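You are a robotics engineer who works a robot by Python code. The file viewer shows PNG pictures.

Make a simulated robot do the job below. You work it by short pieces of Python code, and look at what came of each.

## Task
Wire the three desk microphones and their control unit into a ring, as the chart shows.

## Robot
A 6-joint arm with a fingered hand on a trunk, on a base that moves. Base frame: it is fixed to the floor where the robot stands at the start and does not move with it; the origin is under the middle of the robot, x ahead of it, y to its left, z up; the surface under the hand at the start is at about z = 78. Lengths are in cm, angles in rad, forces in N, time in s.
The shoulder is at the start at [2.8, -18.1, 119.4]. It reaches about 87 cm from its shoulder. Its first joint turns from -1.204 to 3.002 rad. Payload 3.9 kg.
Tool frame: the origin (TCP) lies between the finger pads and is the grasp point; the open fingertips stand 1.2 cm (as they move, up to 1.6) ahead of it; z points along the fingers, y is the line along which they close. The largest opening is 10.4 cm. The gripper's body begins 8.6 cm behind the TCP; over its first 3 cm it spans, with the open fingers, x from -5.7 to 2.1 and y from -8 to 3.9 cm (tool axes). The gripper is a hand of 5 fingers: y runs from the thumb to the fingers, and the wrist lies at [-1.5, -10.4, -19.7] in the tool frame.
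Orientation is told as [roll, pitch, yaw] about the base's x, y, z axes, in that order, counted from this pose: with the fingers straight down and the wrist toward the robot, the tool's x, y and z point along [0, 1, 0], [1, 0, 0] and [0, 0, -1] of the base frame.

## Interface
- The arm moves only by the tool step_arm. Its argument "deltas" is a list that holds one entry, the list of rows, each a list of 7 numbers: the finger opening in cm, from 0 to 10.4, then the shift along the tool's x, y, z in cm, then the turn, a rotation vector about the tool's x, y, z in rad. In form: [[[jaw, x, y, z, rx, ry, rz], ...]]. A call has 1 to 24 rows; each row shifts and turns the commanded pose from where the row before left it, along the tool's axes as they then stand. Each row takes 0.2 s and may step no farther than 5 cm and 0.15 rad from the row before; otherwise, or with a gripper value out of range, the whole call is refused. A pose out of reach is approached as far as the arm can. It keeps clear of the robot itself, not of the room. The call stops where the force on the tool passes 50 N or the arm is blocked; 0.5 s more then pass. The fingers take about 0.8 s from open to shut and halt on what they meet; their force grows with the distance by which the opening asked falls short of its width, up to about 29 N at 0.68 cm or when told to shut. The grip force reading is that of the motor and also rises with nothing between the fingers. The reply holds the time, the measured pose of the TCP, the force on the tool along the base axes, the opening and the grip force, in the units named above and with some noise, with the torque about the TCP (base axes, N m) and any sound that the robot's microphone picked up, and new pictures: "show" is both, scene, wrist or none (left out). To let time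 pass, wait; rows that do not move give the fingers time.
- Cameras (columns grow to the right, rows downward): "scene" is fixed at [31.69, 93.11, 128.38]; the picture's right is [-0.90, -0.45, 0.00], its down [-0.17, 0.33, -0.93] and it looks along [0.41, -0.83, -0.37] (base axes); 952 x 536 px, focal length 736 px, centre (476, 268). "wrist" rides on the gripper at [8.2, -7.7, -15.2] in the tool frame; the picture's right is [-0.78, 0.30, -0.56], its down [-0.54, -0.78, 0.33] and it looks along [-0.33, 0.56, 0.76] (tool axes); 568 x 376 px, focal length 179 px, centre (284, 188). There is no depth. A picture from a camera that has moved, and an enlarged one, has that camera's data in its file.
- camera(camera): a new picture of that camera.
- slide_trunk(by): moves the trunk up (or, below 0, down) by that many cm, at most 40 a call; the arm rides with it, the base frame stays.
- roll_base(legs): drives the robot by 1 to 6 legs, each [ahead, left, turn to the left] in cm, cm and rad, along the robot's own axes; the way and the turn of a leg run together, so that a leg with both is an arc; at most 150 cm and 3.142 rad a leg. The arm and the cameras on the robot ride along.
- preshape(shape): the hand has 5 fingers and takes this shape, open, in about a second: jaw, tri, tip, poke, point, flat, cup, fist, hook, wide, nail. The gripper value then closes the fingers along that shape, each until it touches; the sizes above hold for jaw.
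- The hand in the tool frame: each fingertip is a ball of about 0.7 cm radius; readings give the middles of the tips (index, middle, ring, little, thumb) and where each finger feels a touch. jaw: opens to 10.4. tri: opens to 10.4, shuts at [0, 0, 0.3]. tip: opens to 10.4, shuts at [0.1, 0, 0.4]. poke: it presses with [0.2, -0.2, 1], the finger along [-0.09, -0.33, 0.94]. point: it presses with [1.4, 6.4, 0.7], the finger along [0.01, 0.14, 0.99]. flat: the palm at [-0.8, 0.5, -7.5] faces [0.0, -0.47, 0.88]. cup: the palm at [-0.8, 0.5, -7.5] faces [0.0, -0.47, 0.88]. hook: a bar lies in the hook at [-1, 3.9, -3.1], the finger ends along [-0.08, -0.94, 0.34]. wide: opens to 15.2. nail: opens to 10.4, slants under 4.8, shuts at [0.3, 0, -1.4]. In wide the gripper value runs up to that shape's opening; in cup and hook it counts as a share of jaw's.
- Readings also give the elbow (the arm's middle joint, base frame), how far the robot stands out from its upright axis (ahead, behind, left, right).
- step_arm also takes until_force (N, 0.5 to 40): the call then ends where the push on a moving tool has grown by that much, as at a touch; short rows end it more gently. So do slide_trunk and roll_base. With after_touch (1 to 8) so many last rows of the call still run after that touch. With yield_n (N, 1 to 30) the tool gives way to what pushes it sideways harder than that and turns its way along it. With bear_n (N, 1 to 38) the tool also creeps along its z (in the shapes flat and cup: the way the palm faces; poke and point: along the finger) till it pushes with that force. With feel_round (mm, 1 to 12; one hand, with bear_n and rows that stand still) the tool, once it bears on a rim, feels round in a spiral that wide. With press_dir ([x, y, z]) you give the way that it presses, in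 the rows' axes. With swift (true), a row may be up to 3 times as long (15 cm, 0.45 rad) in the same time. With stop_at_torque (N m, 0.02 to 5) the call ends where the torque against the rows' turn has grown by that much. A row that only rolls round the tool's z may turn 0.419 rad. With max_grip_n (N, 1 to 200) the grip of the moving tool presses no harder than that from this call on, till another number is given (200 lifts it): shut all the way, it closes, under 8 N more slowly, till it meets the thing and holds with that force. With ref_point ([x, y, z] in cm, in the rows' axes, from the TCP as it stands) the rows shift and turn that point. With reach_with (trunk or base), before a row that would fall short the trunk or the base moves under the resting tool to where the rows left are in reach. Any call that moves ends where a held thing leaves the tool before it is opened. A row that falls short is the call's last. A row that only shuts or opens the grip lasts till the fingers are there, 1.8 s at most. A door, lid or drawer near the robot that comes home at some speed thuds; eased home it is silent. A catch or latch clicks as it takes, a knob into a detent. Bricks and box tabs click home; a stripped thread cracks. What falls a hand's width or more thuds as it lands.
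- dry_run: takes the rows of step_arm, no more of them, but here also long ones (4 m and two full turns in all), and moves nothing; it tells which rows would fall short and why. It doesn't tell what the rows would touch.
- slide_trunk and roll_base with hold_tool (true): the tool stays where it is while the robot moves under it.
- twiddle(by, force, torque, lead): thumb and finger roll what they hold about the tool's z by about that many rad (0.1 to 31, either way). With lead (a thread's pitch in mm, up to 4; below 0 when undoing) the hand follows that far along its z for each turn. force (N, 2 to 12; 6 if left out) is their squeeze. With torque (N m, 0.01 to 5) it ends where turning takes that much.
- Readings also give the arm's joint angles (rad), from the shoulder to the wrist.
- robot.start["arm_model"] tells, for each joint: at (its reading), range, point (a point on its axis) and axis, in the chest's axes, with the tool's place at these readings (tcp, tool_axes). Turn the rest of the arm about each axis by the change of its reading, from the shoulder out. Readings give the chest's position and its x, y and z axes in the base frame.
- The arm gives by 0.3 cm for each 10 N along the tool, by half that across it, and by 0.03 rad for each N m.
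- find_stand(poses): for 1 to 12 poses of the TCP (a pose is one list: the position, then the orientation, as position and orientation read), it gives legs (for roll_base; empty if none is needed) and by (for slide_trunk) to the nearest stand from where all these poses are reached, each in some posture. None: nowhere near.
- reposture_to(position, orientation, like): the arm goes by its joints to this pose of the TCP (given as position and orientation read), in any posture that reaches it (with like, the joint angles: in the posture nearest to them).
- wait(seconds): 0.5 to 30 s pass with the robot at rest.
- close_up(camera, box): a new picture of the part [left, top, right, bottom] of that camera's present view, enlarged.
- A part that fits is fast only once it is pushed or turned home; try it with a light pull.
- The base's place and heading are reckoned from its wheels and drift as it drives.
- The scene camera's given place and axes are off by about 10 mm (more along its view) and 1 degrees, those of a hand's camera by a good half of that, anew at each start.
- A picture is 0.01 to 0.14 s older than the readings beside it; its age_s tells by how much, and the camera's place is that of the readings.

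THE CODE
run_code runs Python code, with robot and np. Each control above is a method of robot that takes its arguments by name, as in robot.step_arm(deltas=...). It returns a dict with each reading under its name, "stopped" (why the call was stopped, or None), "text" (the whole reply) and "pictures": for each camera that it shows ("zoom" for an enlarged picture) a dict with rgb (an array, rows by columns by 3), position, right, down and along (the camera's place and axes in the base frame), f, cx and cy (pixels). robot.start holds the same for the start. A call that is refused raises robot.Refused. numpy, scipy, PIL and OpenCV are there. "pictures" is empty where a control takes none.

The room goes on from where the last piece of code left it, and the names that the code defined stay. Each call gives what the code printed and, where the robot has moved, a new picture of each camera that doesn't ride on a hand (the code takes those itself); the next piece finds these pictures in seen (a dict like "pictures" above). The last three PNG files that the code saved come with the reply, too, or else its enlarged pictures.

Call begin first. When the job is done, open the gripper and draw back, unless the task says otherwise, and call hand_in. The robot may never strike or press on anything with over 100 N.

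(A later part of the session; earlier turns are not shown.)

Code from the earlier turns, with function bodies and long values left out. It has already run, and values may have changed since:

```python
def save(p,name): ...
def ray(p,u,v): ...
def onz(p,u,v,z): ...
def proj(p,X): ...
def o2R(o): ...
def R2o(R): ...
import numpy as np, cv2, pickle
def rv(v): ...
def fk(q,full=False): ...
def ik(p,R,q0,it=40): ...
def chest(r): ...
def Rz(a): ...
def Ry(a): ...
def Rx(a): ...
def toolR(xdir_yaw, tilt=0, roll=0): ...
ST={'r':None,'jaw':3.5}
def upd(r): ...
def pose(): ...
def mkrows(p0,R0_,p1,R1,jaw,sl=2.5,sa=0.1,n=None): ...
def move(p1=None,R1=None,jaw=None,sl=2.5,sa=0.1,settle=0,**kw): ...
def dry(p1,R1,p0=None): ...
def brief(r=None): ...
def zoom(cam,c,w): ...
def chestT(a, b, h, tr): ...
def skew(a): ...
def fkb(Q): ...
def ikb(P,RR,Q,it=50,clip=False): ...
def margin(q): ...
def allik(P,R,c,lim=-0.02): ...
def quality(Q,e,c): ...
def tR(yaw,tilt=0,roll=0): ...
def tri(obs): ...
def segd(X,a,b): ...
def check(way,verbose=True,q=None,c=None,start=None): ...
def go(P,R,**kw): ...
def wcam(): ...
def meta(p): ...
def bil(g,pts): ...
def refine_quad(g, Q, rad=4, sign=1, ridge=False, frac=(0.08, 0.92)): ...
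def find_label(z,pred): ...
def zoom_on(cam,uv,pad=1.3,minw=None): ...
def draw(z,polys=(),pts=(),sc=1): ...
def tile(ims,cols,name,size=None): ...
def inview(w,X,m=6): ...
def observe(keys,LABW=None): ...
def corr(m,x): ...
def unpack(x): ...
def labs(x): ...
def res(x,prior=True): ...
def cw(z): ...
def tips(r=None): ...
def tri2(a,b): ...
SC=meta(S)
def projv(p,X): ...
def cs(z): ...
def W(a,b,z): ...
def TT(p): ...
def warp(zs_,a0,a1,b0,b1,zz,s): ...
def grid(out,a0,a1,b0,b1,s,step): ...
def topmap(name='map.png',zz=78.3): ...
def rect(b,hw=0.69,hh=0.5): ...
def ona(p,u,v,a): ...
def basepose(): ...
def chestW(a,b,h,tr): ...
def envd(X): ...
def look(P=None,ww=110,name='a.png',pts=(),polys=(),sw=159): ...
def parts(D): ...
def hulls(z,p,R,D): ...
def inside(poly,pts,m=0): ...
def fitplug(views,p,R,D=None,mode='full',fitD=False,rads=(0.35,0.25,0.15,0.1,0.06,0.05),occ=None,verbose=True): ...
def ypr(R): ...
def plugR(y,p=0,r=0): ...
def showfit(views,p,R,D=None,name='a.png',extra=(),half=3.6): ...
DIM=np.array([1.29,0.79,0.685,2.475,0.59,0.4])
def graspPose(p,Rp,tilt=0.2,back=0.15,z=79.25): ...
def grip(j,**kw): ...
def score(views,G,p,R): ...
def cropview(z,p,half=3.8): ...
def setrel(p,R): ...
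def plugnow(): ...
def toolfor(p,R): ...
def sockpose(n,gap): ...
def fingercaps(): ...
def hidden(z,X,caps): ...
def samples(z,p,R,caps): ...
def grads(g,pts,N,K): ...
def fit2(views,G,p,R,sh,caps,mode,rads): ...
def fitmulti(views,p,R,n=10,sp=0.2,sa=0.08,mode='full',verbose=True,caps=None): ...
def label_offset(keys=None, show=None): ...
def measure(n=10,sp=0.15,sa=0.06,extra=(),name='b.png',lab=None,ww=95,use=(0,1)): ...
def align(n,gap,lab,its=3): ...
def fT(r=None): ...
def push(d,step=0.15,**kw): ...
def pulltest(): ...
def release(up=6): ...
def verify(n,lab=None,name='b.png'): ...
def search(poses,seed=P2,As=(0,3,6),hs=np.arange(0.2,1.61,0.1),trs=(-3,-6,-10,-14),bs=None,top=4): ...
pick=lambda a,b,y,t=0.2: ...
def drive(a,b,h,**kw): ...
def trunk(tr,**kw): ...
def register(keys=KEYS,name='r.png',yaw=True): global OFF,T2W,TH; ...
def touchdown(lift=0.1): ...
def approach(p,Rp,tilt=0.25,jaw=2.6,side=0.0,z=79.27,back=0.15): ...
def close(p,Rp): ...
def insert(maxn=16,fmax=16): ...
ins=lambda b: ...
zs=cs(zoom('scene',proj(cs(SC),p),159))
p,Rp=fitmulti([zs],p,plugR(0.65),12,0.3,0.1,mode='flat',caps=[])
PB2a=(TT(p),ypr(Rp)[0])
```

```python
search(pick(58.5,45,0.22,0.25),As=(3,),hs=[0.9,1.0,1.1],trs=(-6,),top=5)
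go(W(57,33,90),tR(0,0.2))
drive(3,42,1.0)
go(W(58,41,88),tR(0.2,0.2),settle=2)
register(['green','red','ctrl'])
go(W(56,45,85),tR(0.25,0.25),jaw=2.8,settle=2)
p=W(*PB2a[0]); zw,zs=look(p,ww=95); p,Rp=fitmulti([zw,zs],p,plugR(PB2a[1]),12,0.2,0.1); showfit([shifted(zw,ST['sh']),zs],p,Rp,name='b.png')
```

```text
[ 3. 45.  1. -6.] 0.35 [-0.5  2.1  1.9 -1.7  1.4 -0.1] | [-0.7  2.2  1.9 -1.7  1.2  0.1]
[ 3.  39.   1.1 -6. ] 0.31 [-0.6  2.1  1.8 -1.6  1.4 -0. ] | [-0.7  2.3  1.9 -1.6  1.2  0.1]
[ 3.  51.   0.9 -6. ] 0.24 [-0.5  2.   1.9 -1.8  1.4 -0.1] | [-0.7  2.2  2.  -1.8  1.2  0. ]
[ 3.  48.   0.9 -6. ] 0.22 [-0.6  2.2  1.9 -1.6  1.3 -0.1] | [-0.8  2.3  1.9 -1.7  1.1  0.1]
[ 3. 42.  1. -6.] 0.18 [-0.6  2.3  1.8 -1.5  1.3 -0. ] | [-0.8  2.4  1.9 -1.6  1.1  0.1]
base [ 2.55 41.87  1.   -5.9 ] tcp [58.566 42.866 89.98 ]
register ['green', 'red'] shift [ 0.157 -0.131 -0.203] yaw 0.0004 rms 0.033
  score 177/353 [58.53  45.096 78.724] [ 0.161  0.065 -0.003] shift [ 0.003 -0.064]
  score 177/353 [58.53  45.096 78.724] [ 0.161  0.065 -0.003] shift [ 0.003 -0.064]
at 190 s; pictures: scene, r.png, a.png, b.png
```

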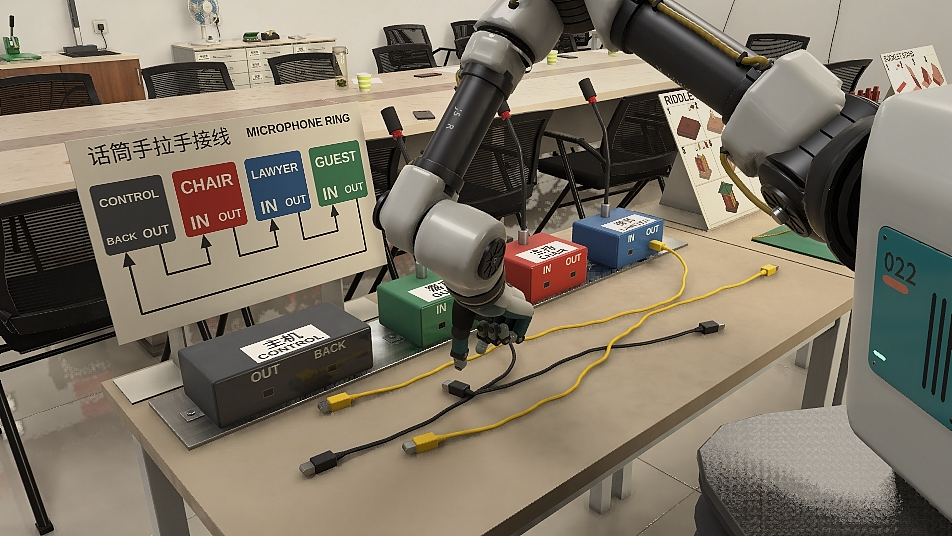

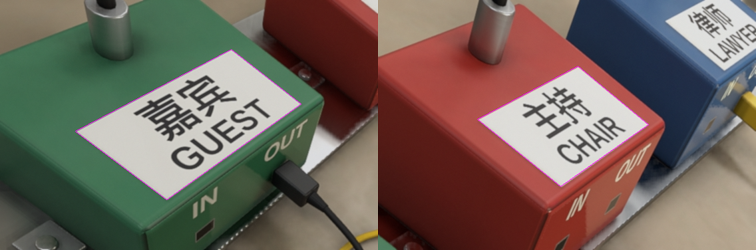

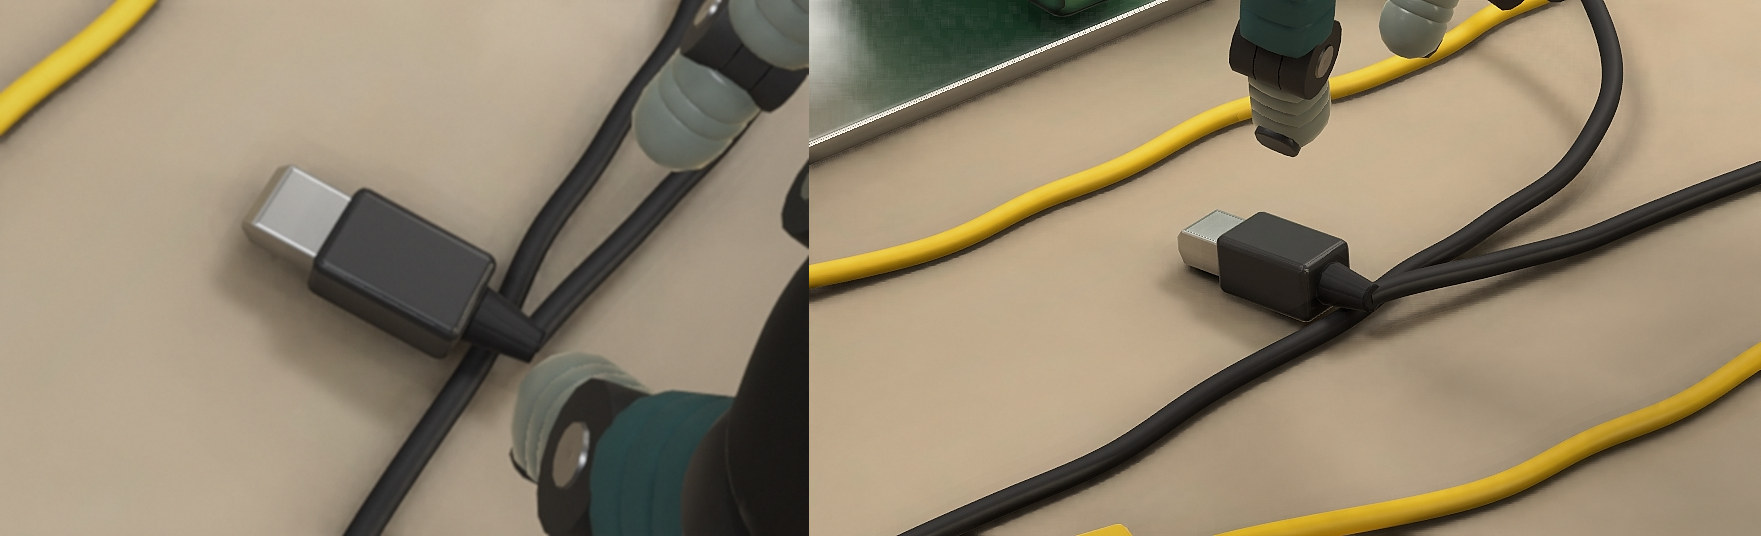

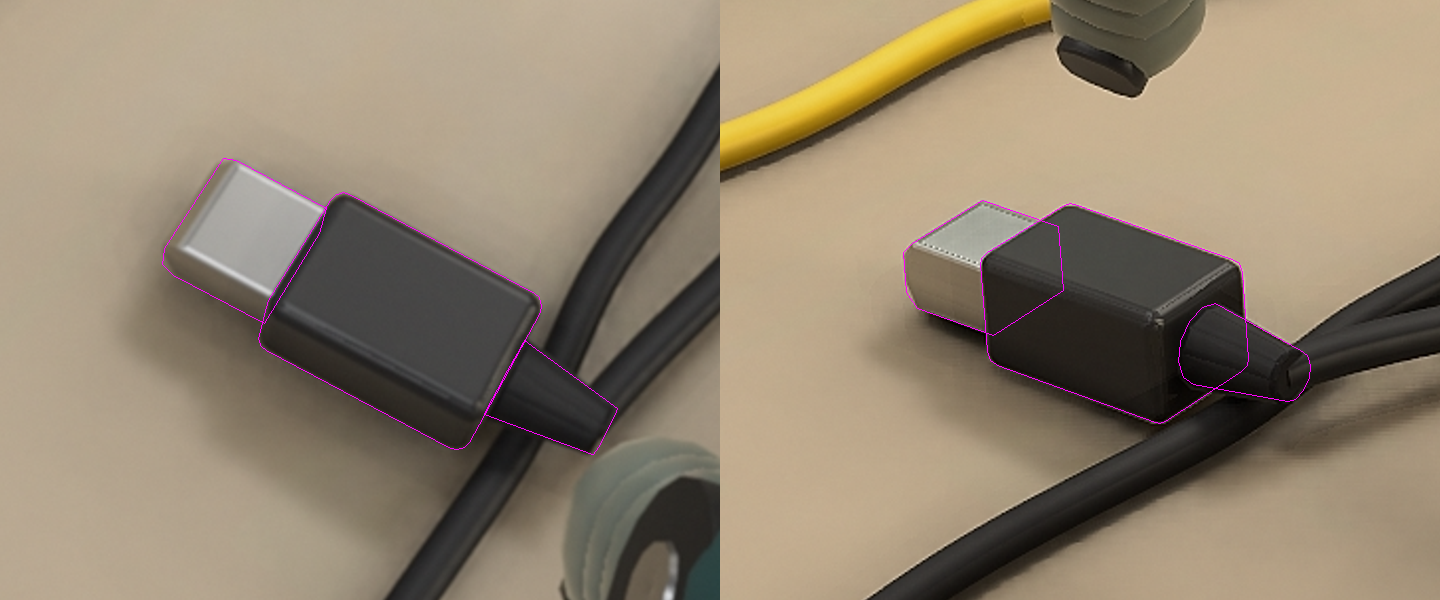

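```python
def close(p,Rp,n=28):
    grip(2.0); r=grip(0,max_grip_n=n); print(r['gripper_width'],r['gripper_force'],r['fingertips'][0],r['fingertips'][4],r.get('touch'))
    setrel(p,Rp)
Pg,Rg=approach(p,Rp,tilt=0.2,z=79.22,back=0.25)
close(p,Rp)
P,R=pose(); move(P+[0,0,3.5],R,sl=0.8,settle=2); print(ST['r']['fingertips'],ST['r']['gripper_force'])
p3,Rp3=measure(n=12)
```

```text
quality 0.21 margin 0.21 {'table': 3.9, 'units': 10.5, 'mic': 20.0} [-0.79  2.35  1.8  -1.51  1.12 -0.02]
miss [-0.248 -0.091 -0.132] F [-0.1  0.6  0.4]
1.48 27.6 [0.08, 1.22, 0.21] [0.0, -1.32, 0.2] [[0.07, 0.89, 0.32], None, None, None, [0.01, -0.81, 0.19]]
rel [0.507 0.008 0.697] [0.003 0.259 0.   ]
[[0.08, 1.22, 0.21], [-0.77, -0.18, -5.81], [-2.5, -0.33, -6.54], [-3.66, -0.66, -6.99], [-0.04, -1.19, 0.1]] 27.8
  score 140/232 [58.515 44.932 82.099] [0.228 0.049 0.005] shift [ 0.012 -0.005]
  score 140/232 [58.515 44.932 82.098] [0.228 0.049 0.005] shift [ 0.012 -0.005]
rel [0.486 0.122 0.698] [0.072 0.242 0.022]
tip [60.996 45.508 81.973]
at 198 s; pictures: scene, a.png, b.png
```

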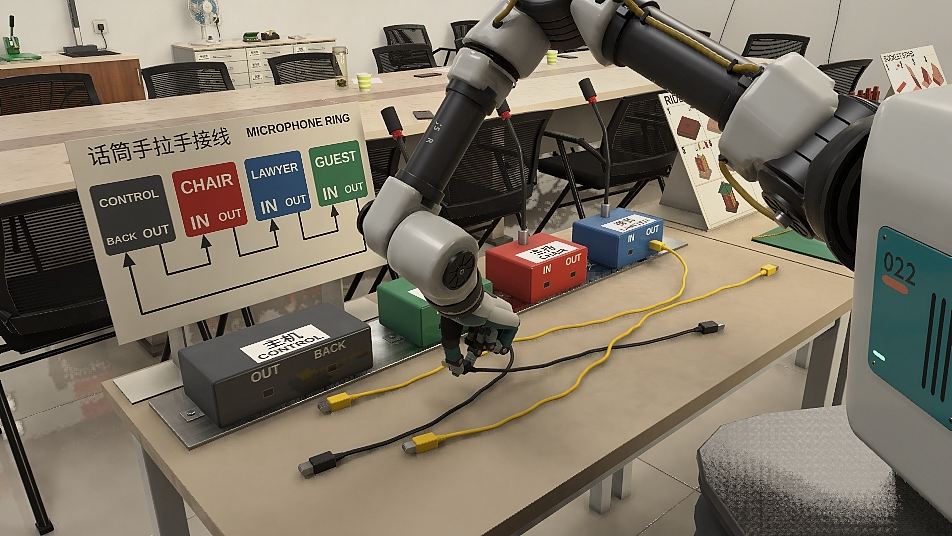

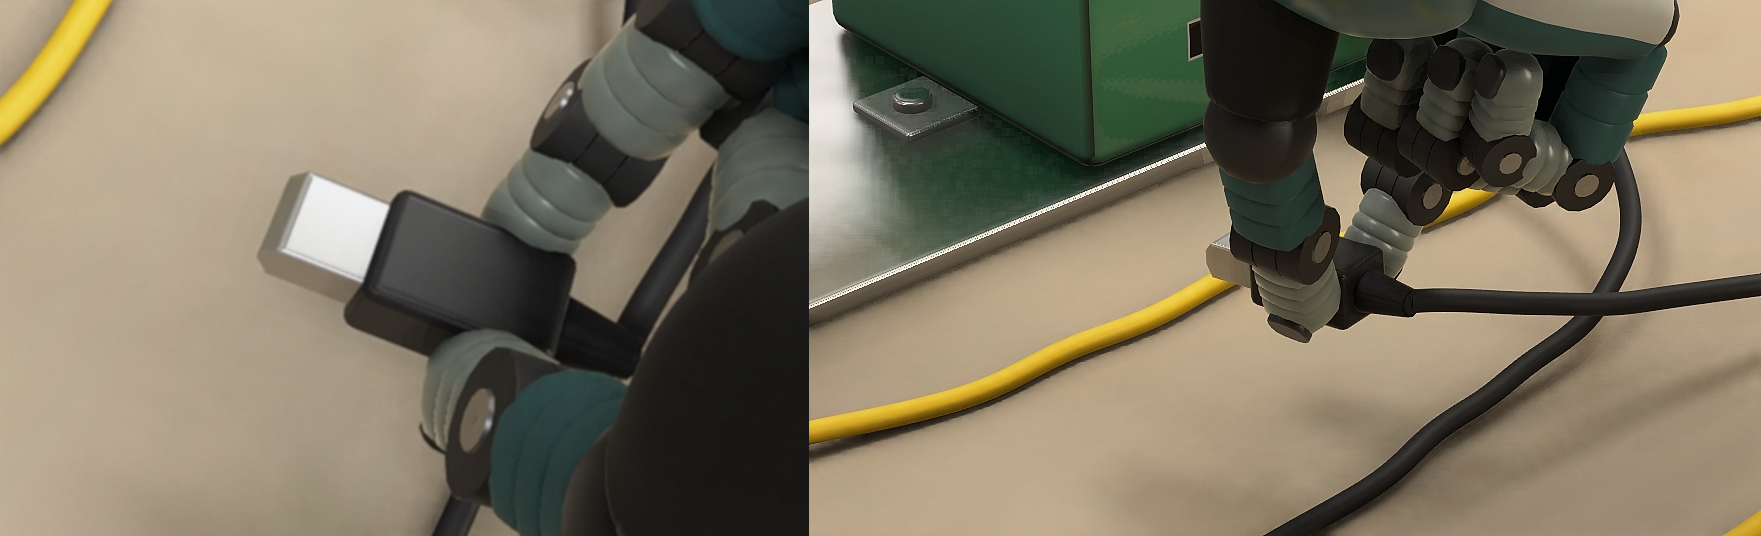

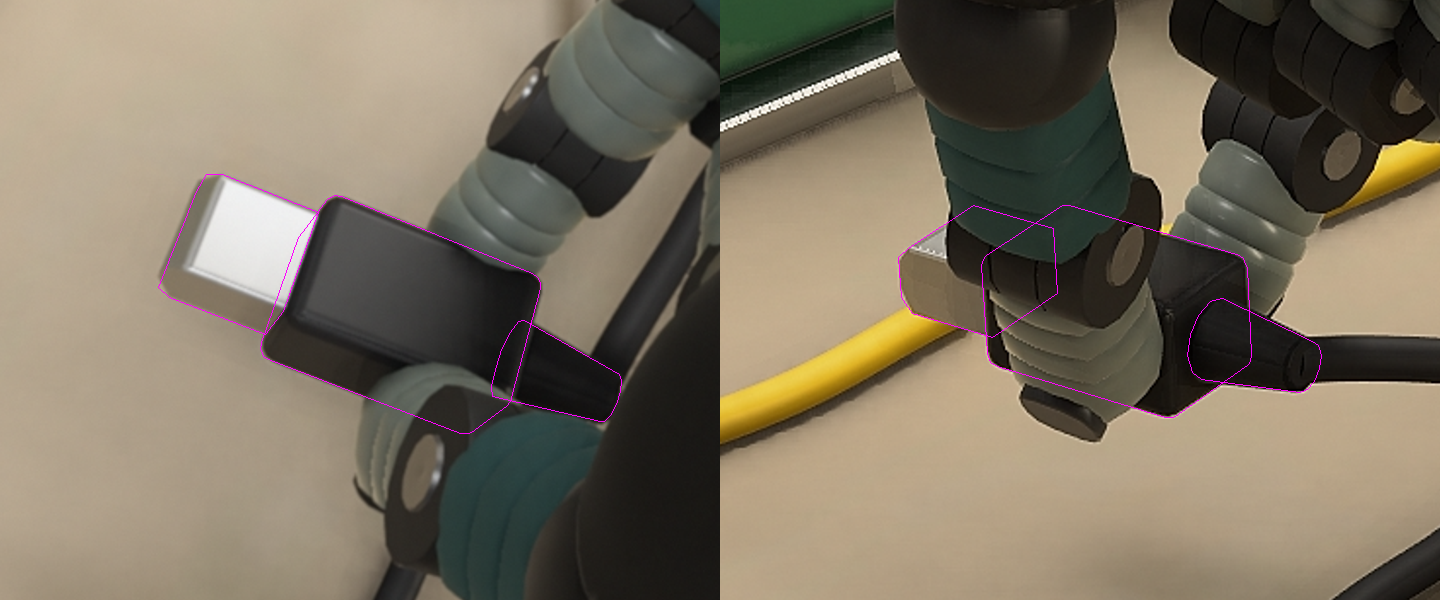

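```python
go(*toolfor(W(60,41,91),plugR(0.1)),sl=1.0)
drive(3,28,1.0)
topmap()
```

```text
base [ 3.33 28.1   1.   -5.9 ] tcp [60.1  27.25 91.57]
at 203 s; pictures: scene, map.png
```

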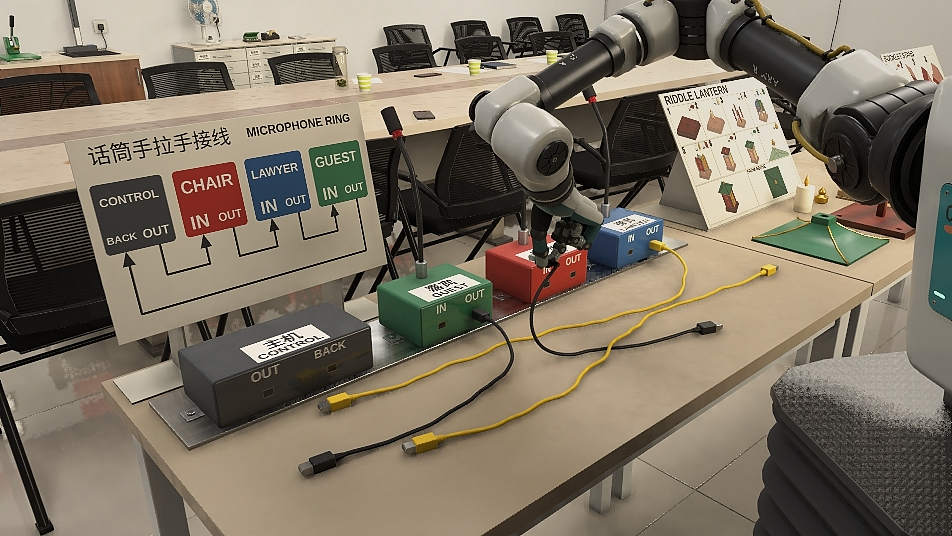

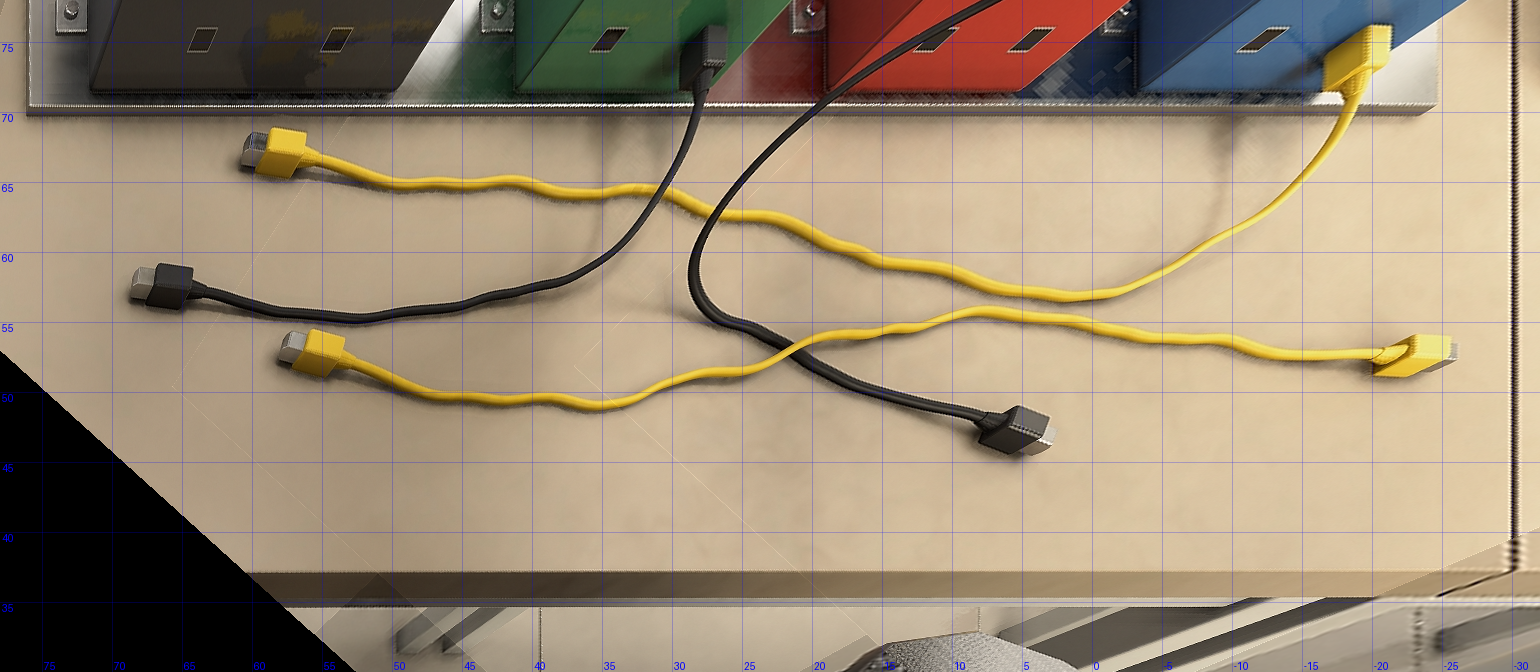

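```python
drive(3,13,1.0)
go(*toolfor(W(62.5,9.7,87),plugR(0)),sl=0.8,settle=2)
register(['red','blue'])
go(*toolfor(W(65,9.7,82),plugR(0)),sl=0.7,settle=3); print(ST['r']['fingertips'])
p3,Rp3=measure(n=14,sp=0.2,sa=0.1,lab='red')
```

```text
base [ 3.   13.19  0.99 -5.9 ] tcp [59.811 12.174 91.54 ]
register ['red', 'blue'] shift [-0.23  -0.043 -0.044] yaw 0.0002 rms 0.015
[[0.08, 1.22, 0.21], [-0.77, -0.18, -5.81], [-2.5, -0.33, -6.54], [-3.66, -0.66, -6.99], [0.06, -1.22, 0.15]]
label edges 8 offset [ 0.031 -0.006  0.051] res [ 0.001 -0.     0.013 -0.004 -0.003  0.002  0.014 -0.002]
  score 133/240 [65.094  9.819 82.271] [-0.036 -0.001 -0.053] shift [0.026 0.009]
  score 133/240 [65.096  9.814 82.269] [-0.035 -0.002 -0.055] shift [0.025 0.006]
rel [0.569 0.015 0.637] [ 0.036  0.245 -0.037]
tip [67.643  9.727 82.274]
at 210 s; pictures: scene, r.png, a.png, b.png
```

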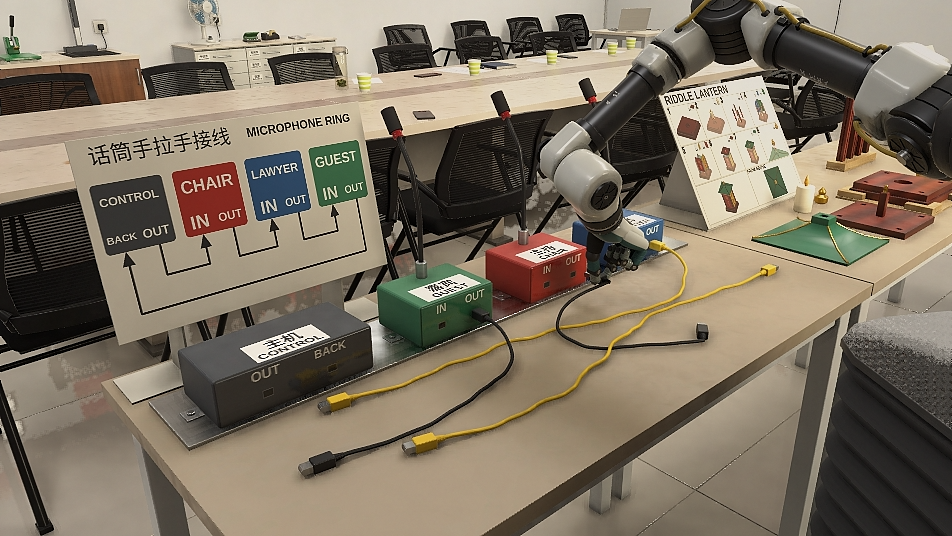

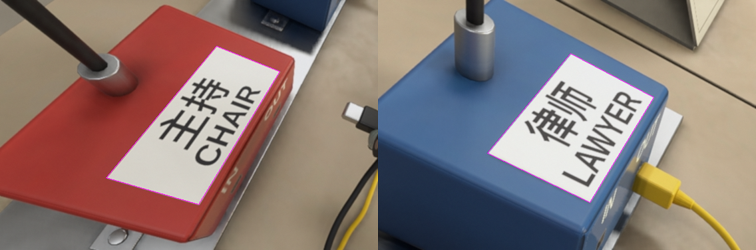

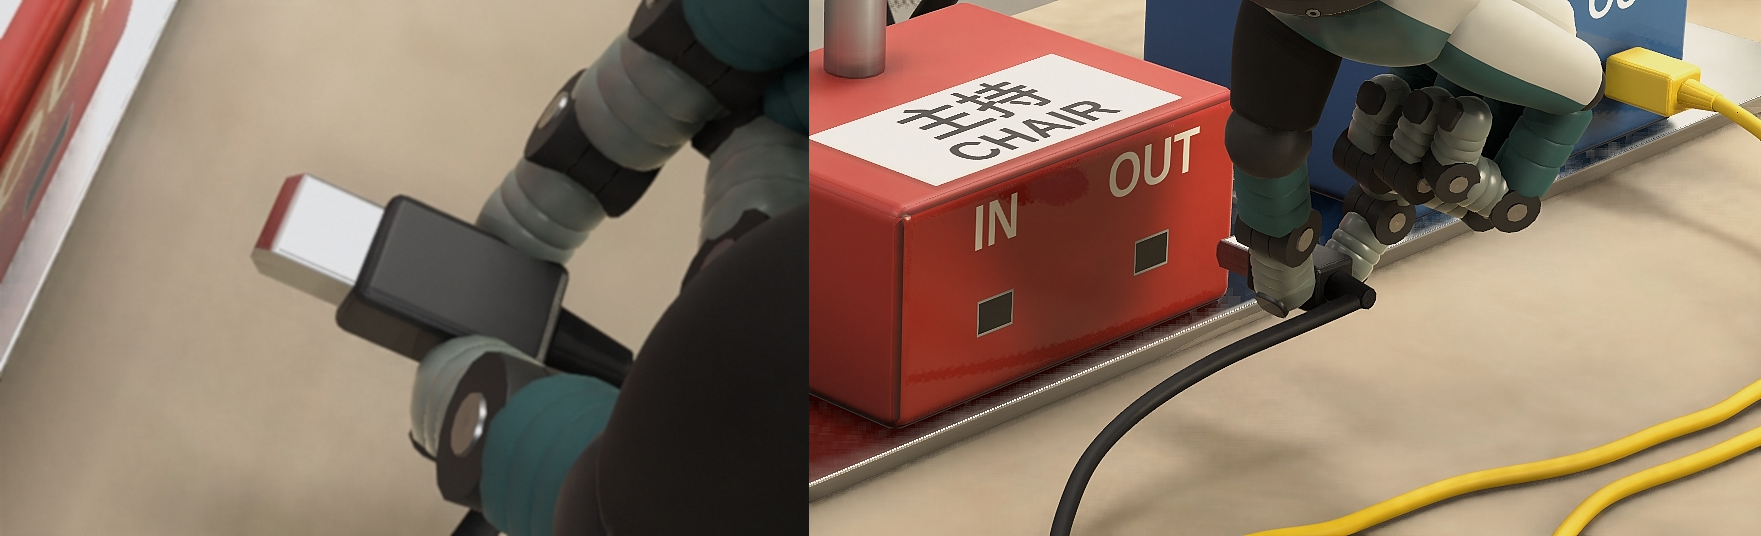

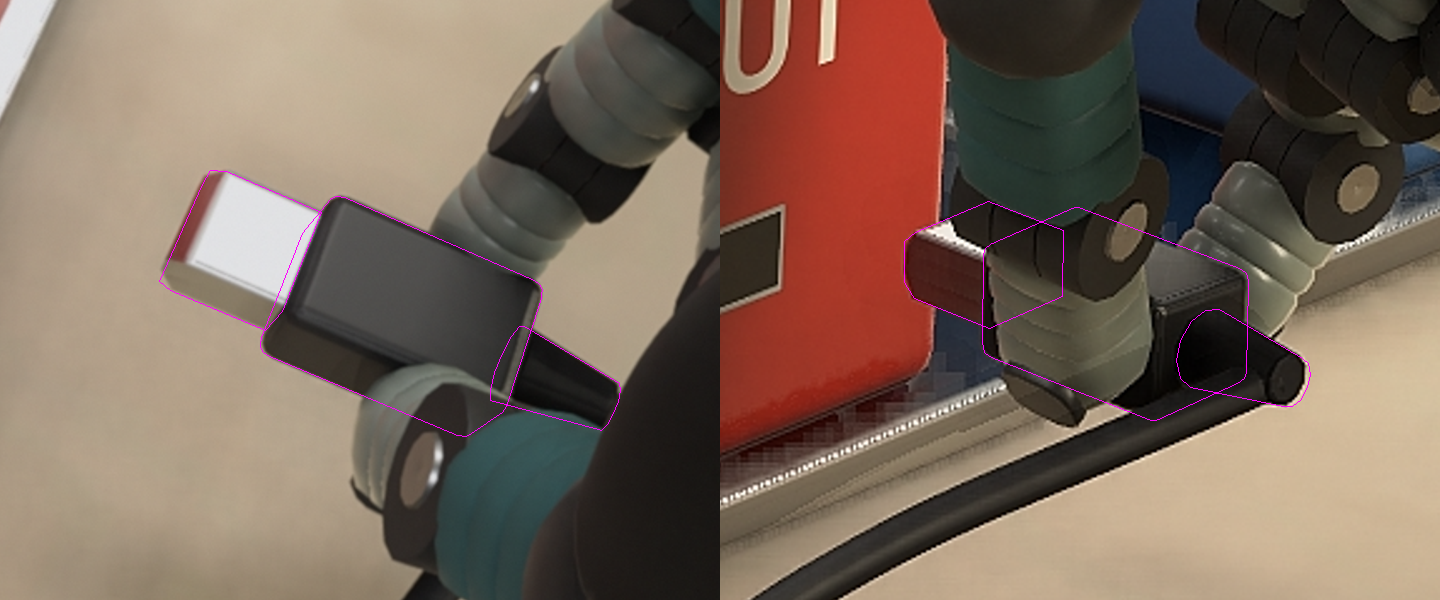

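```python
move(*toolfor(*sockpose('COUT',0.5)),sl=0.6,sa=0.03,settle=1)
ok=align('COUT',0.45,'red',5); print(ok)
if ok:
    ok=insert()
    p3,Rp3=measure(lab='red')
```

```text
label edges 8 offset [-0.092  0.04   0.038] res [-0.003  0.003  0.006 -0.     0.     0.008  0.011 -0.005]
  score 108/231 [67.552  9.697 81.112] [-0.005  0.014  0.006] shift [ 0.004 -0.016]
  score 107/230 [67.551  9.7   81.114] [-0.005  0.014  0.004] shift [ 0.006 -0.013]
rel [0.388 0.079 0.566] [ 0.028  0.258 -0.027]
tip [70.102  9.684 81.076]
err [-0.473  0.009 -0.097] [-0.005  0.014  0.006]
label edges 8 offset [-0.084 -0.02   0.034] res [-0.004  0.005  0.005  0.001 -0.     0.007  0.007 -0.004]
  score 123/237 [67.625  9.727 81.174] [-0.01  -0.006  0.   ] shift [ 0.007 -0.005]
  score 123/236 [67.627  9.726 81.172] [-0.011 -0.004  0.003] shift [ 0.004 -0.006]
rel [0.442 0.074 0.7  ] [ 0.019  0.252 -0.029]
tip [70.175  9.703 81.189]
err [-0.4    0.028  0.016] [-0.01  -0.006  0.   ]
True
tcp [67.153  9.711 81.58 ] F [ 0.1  0.2 -0.2] tips [0.08, 1.22, 0.21] [0.1, -1.18, 0.22] g 28.0 []
tcp [67.558  9.776 81.57 ] F [-0.3  0.2 -0.2] tips [0.08, 1.22, 0.21] [0.1, -1.18, 0.22] g 27.9 []
tcp [67.644  9.724 81.7  ] F [-2.1  1.   0.2] tips [0.08, 1.22, 0.21] [0.06, -1.18, 0.21] g 28.4 []
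tcp [67.772  9.646 81.6  ] F [-4.1  0.4  0.1] tips [0.08, 1.22, 0.21] [-0.1, -1.16, 0.2] g 28.3 []
tcp [67.829  9.583 81.57 ] F [-6.4 -0.4  0.2] tips [0.08, 1.22, 0.21] [-0.15, -1.15, 0.09] g 28.6 []
tcp [68.219  9.523 81.58 ] F [-8.  -0.4  0.3] tips [0.08, 1.22, 0.21] [-0.02, -1.18, 0.2] g 28.5 []
tcp [68.39   9.581 81.64 ] F [-11.1  -0.3   0.4] tips [0.08, 1.22, 0.21] [-0.11, -1.25, 0.14] g 28.4 []
tcp [68.431  9.586 81.64 ] F [-13.    0.1   0.6] tips [0.08, 1.22, 0.21] [-0.11, -1.25, 0.14] g 27.8 []
tcp [68.262  9.605 81.69 ] F [-14.4   0.5   0.6] tips [0.08, 1.22, 0.21] [-0.16, -1.2, 0.11] g 27.9 []
tcp [68.518  9.61  81.86 ] F [-16.2  -0.3   0.3] tips [0.08, 1.22, 0.21] [-0.06, -1.24, 0.23] g 28.0 []
snapped False travel 1.4966996632405483
label edges 8 offset [0.015 0.032 0.09 ] res [ 0.     0.002  0.007 -0.001  0.001  0.008  0.013 -0.003]
  score 62/118 [68.947  9.556 81.209] [0.043 0.024 0.025] shift [-0.019 -0.024]
  score 62/118 [68.947  9.555 81.208] [0.043 0.025 0.025] shift [-0.018 -0.025]
rel [0.26  0.064 0.734] [0.074 0.271 0.009]
tip [71.494  9.665 81.147]
at 222 s; pictures: scene, a.png, b.png
```

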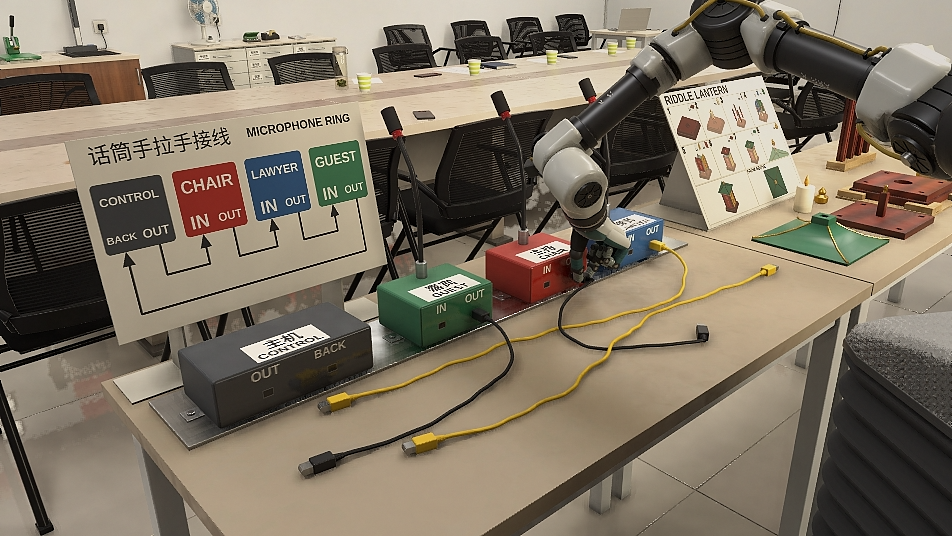

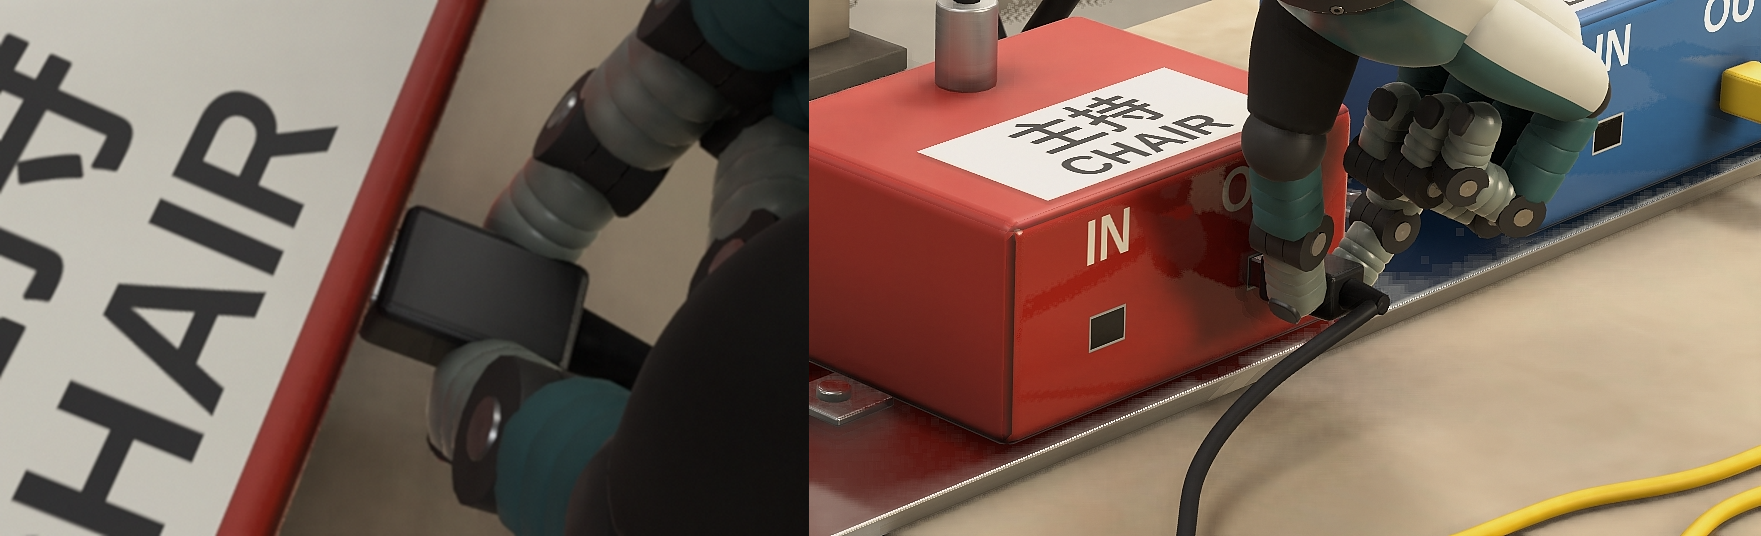

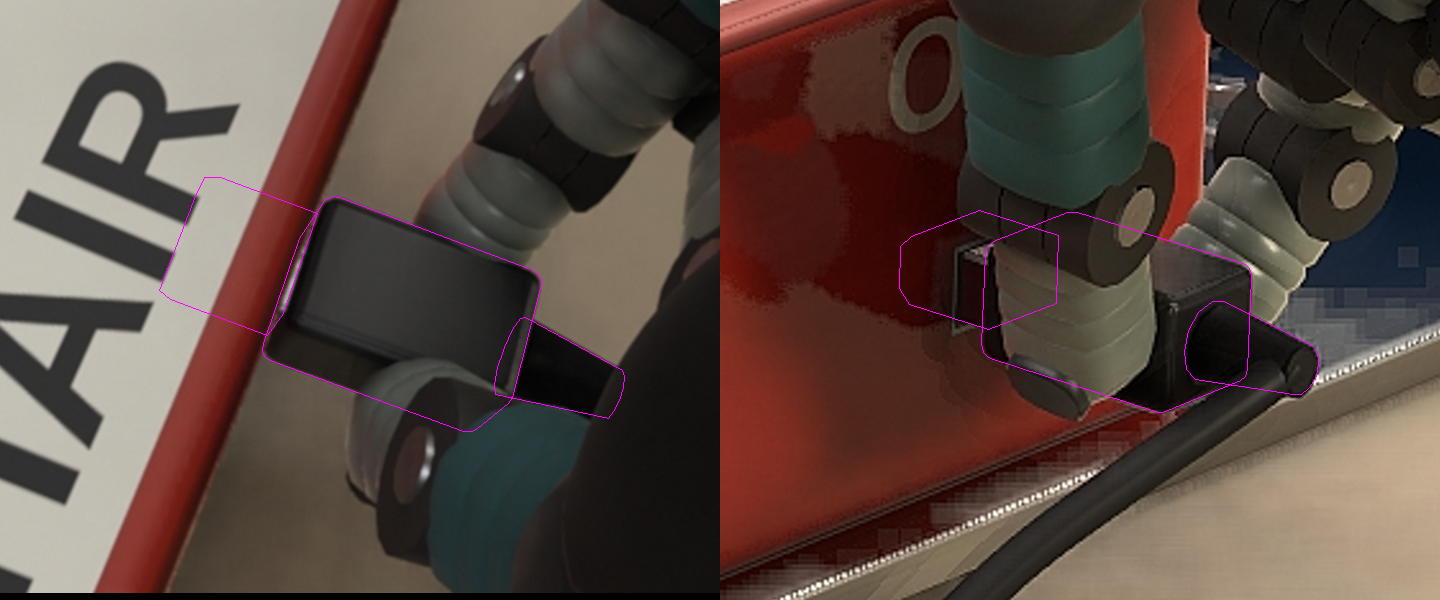

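```python
r=push([0,0.14,-0.05],until_force=8)
for i in range(4):
    if 'snap' in r['text'] or fT()[0]<-20: break
    r=push([0.15,0,0],until_force=8)
p3,Rp3=measure(lab='red')
```

```text
tcp [68.767  9.796 81.68 ] F [-11.5  -0.5   0.2] tips [0.08, 1.22, 0.21] [0.12, -1.22, 0.16] g 28.1 ['heard: snap']
label edges 8 offset [0.082 0.066 0.027] res [-0.003  0.003  0.005 -0.001 -0.002  0.007  0.009 -0.003]
  score 53/102 [69.324  9.7   81.214] [0.002 0.013 0.059] shift [-0.02  -0.004]
  score 53/102 [69.324  9.7   81.216] [0.003 0.01  0.06 ] shift [-0.02  -0.004]
rel [0.428 0.096 0.587] [0.033 0.264 0.033]
tip [71.874  9.706 81.182]
at 223 s; pictures: scene, a.png, b.png
```

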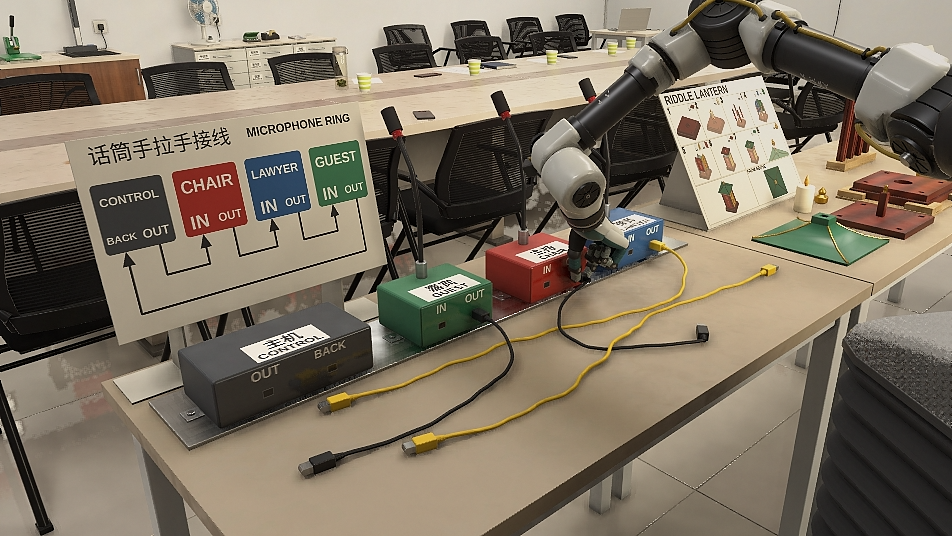

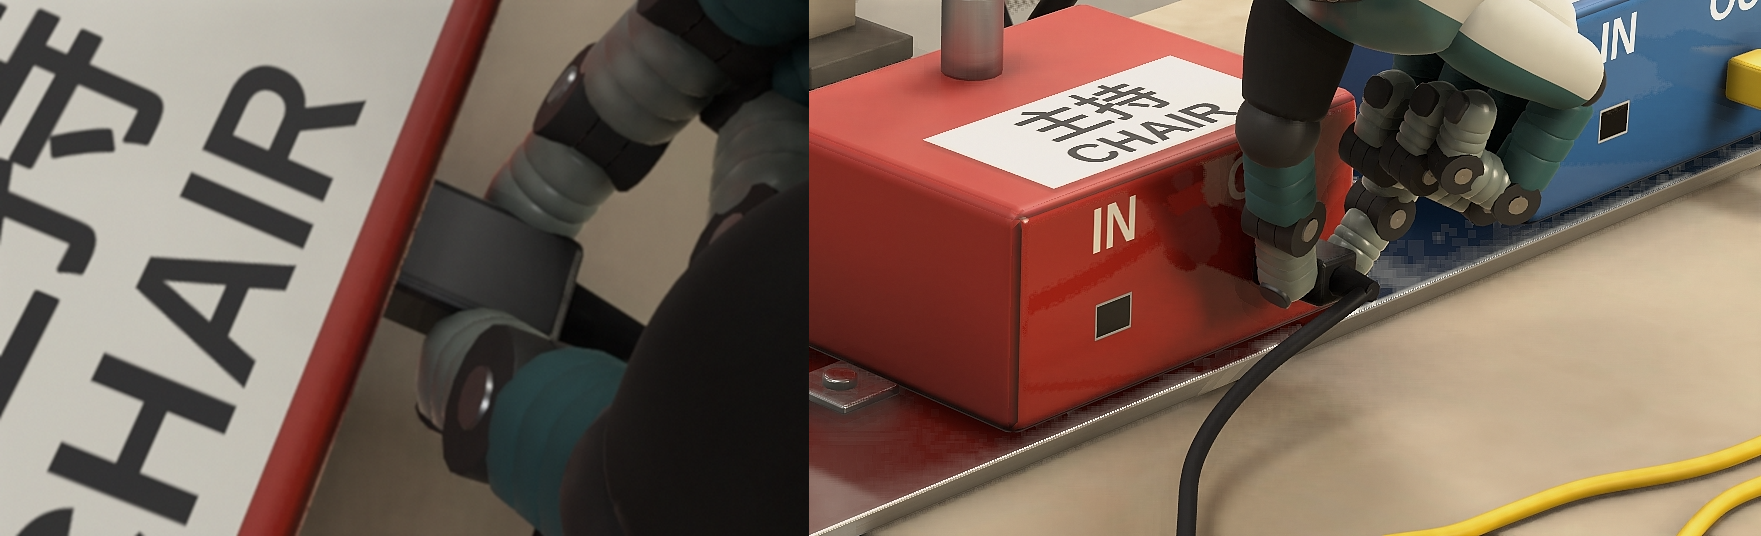

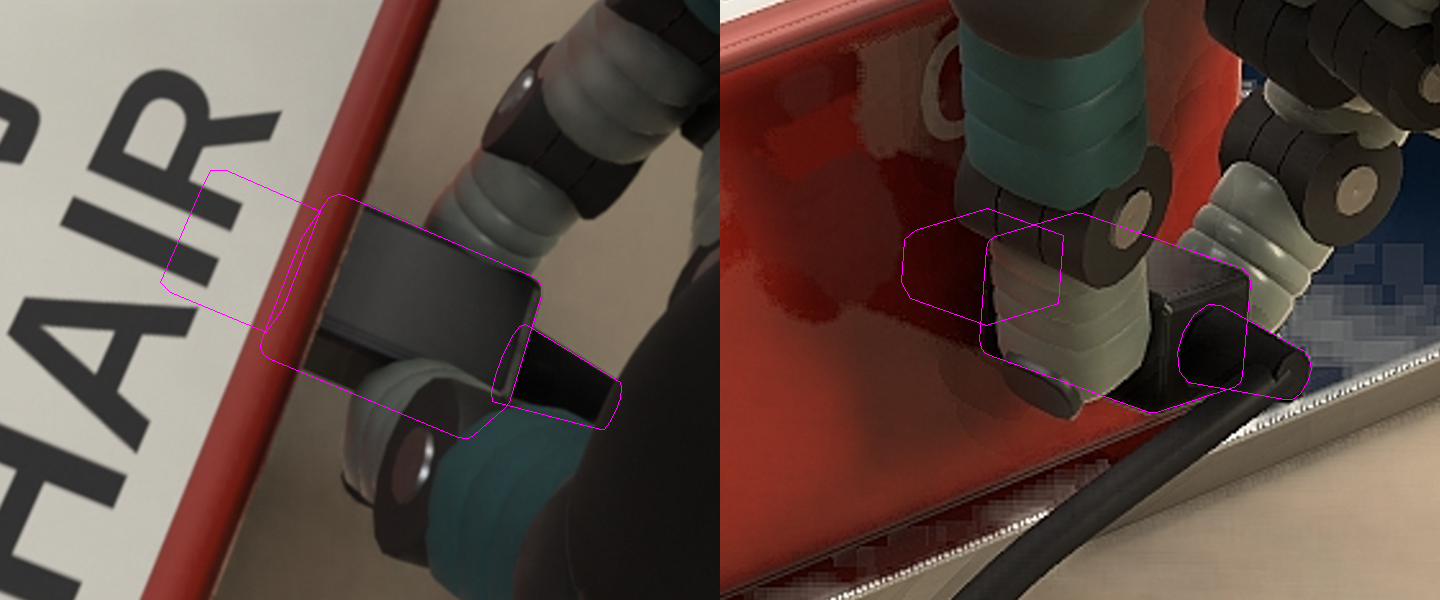

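```python
zs=pulltest()
release(); go(W(60,10,89),tR(0,0.2),settle=2)
verify('COUT','red'); topmap()
save(zoom('scene',(690,335),159),'a.png')
```

```text
tcp [68.578  9.785 81.67 ] F [-1.7 -1.4  0.5] tips [0.08, 1.22, 0.21] [0.29, -1.18, 0.25] g 27.9 []
tcp [68.49   9.869 81.66 ] F [ 1.5 -0.9 -0.2] tips [0.08, 1.22, 0.21] [0.33, -1.18, 0.19] g 28.3 []
tcp [68.461  9.889 81.65 ] F [ 3.9 -0.7 -0.4] tips [0.08, 1.22, 0.21] [0.34, -1.34, 0.19] g 27.9 []
tcp [68.667  9.778 81.6  ] F [-2.6  0.1  0.2] tips [0.08, 1.22, 0.21] [0.24, -1.36, 0.25] g 28.3 []
quality -1.00 margin 0.06 {'table': 12.5, 'units': 8.6, 'mic': 10.0} [-0.07  1.68  1.91 -1.85  1.95 -0.19]
Traceback (most recent call last):
  File "code56", line 2, in <module>
    release(); go(W(60,10,89),tR(0,0.2),settle=2)
               ~~^^^^^^^^^^^^^^^^^^^^^^^^^^^^^^^^
RuntimeError: path check failed
at 230 s; pictures: scene, 506_zoom.png
```

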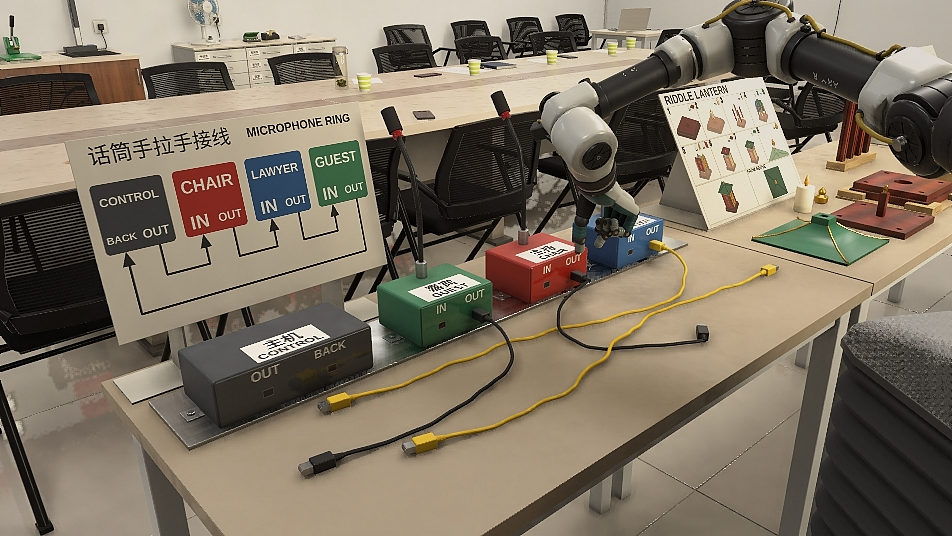

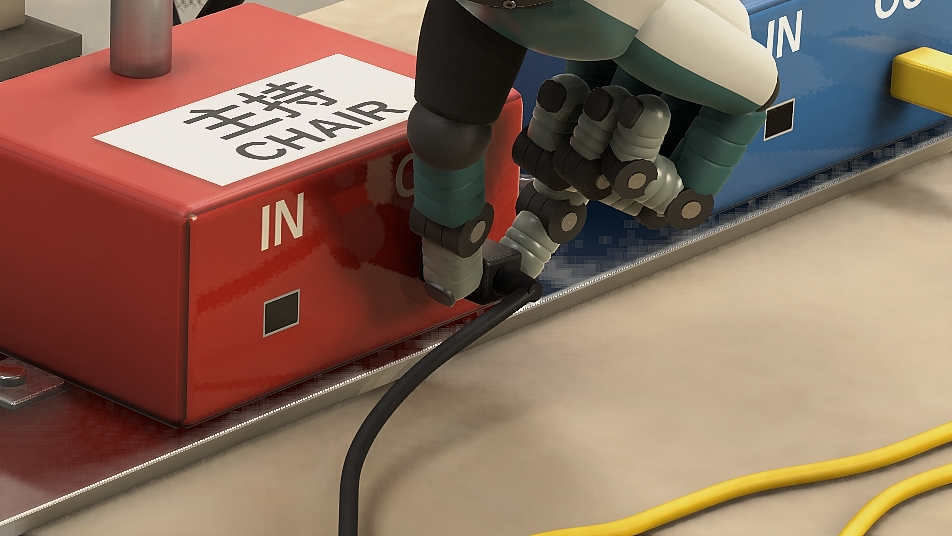

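```python
go(W(61,14,88),tR(0,0.2),settle=2)
verify('COUT','red'); topmap()
save(zoom('scene',(690,335),159),'a.png')
```

```text
label edges 8 offset [-0.042 -0.1    0.049] res [-0.004  0.007  0.001  0.004 -0.001  0.009  0.003  0.001]
  score 101/214 [69.289  9.731 81.191] [-0.043  0.016 -0.002] shift [-0.018 -0.012]
  score 101/214 [69.289  9.731 81.191] [-0.043  0.015 -0.001] shift [-0.018 -0.012]
gap -0.002305280118193309
at 231 s; pictures: scene, b.png, map.png, a.png
```

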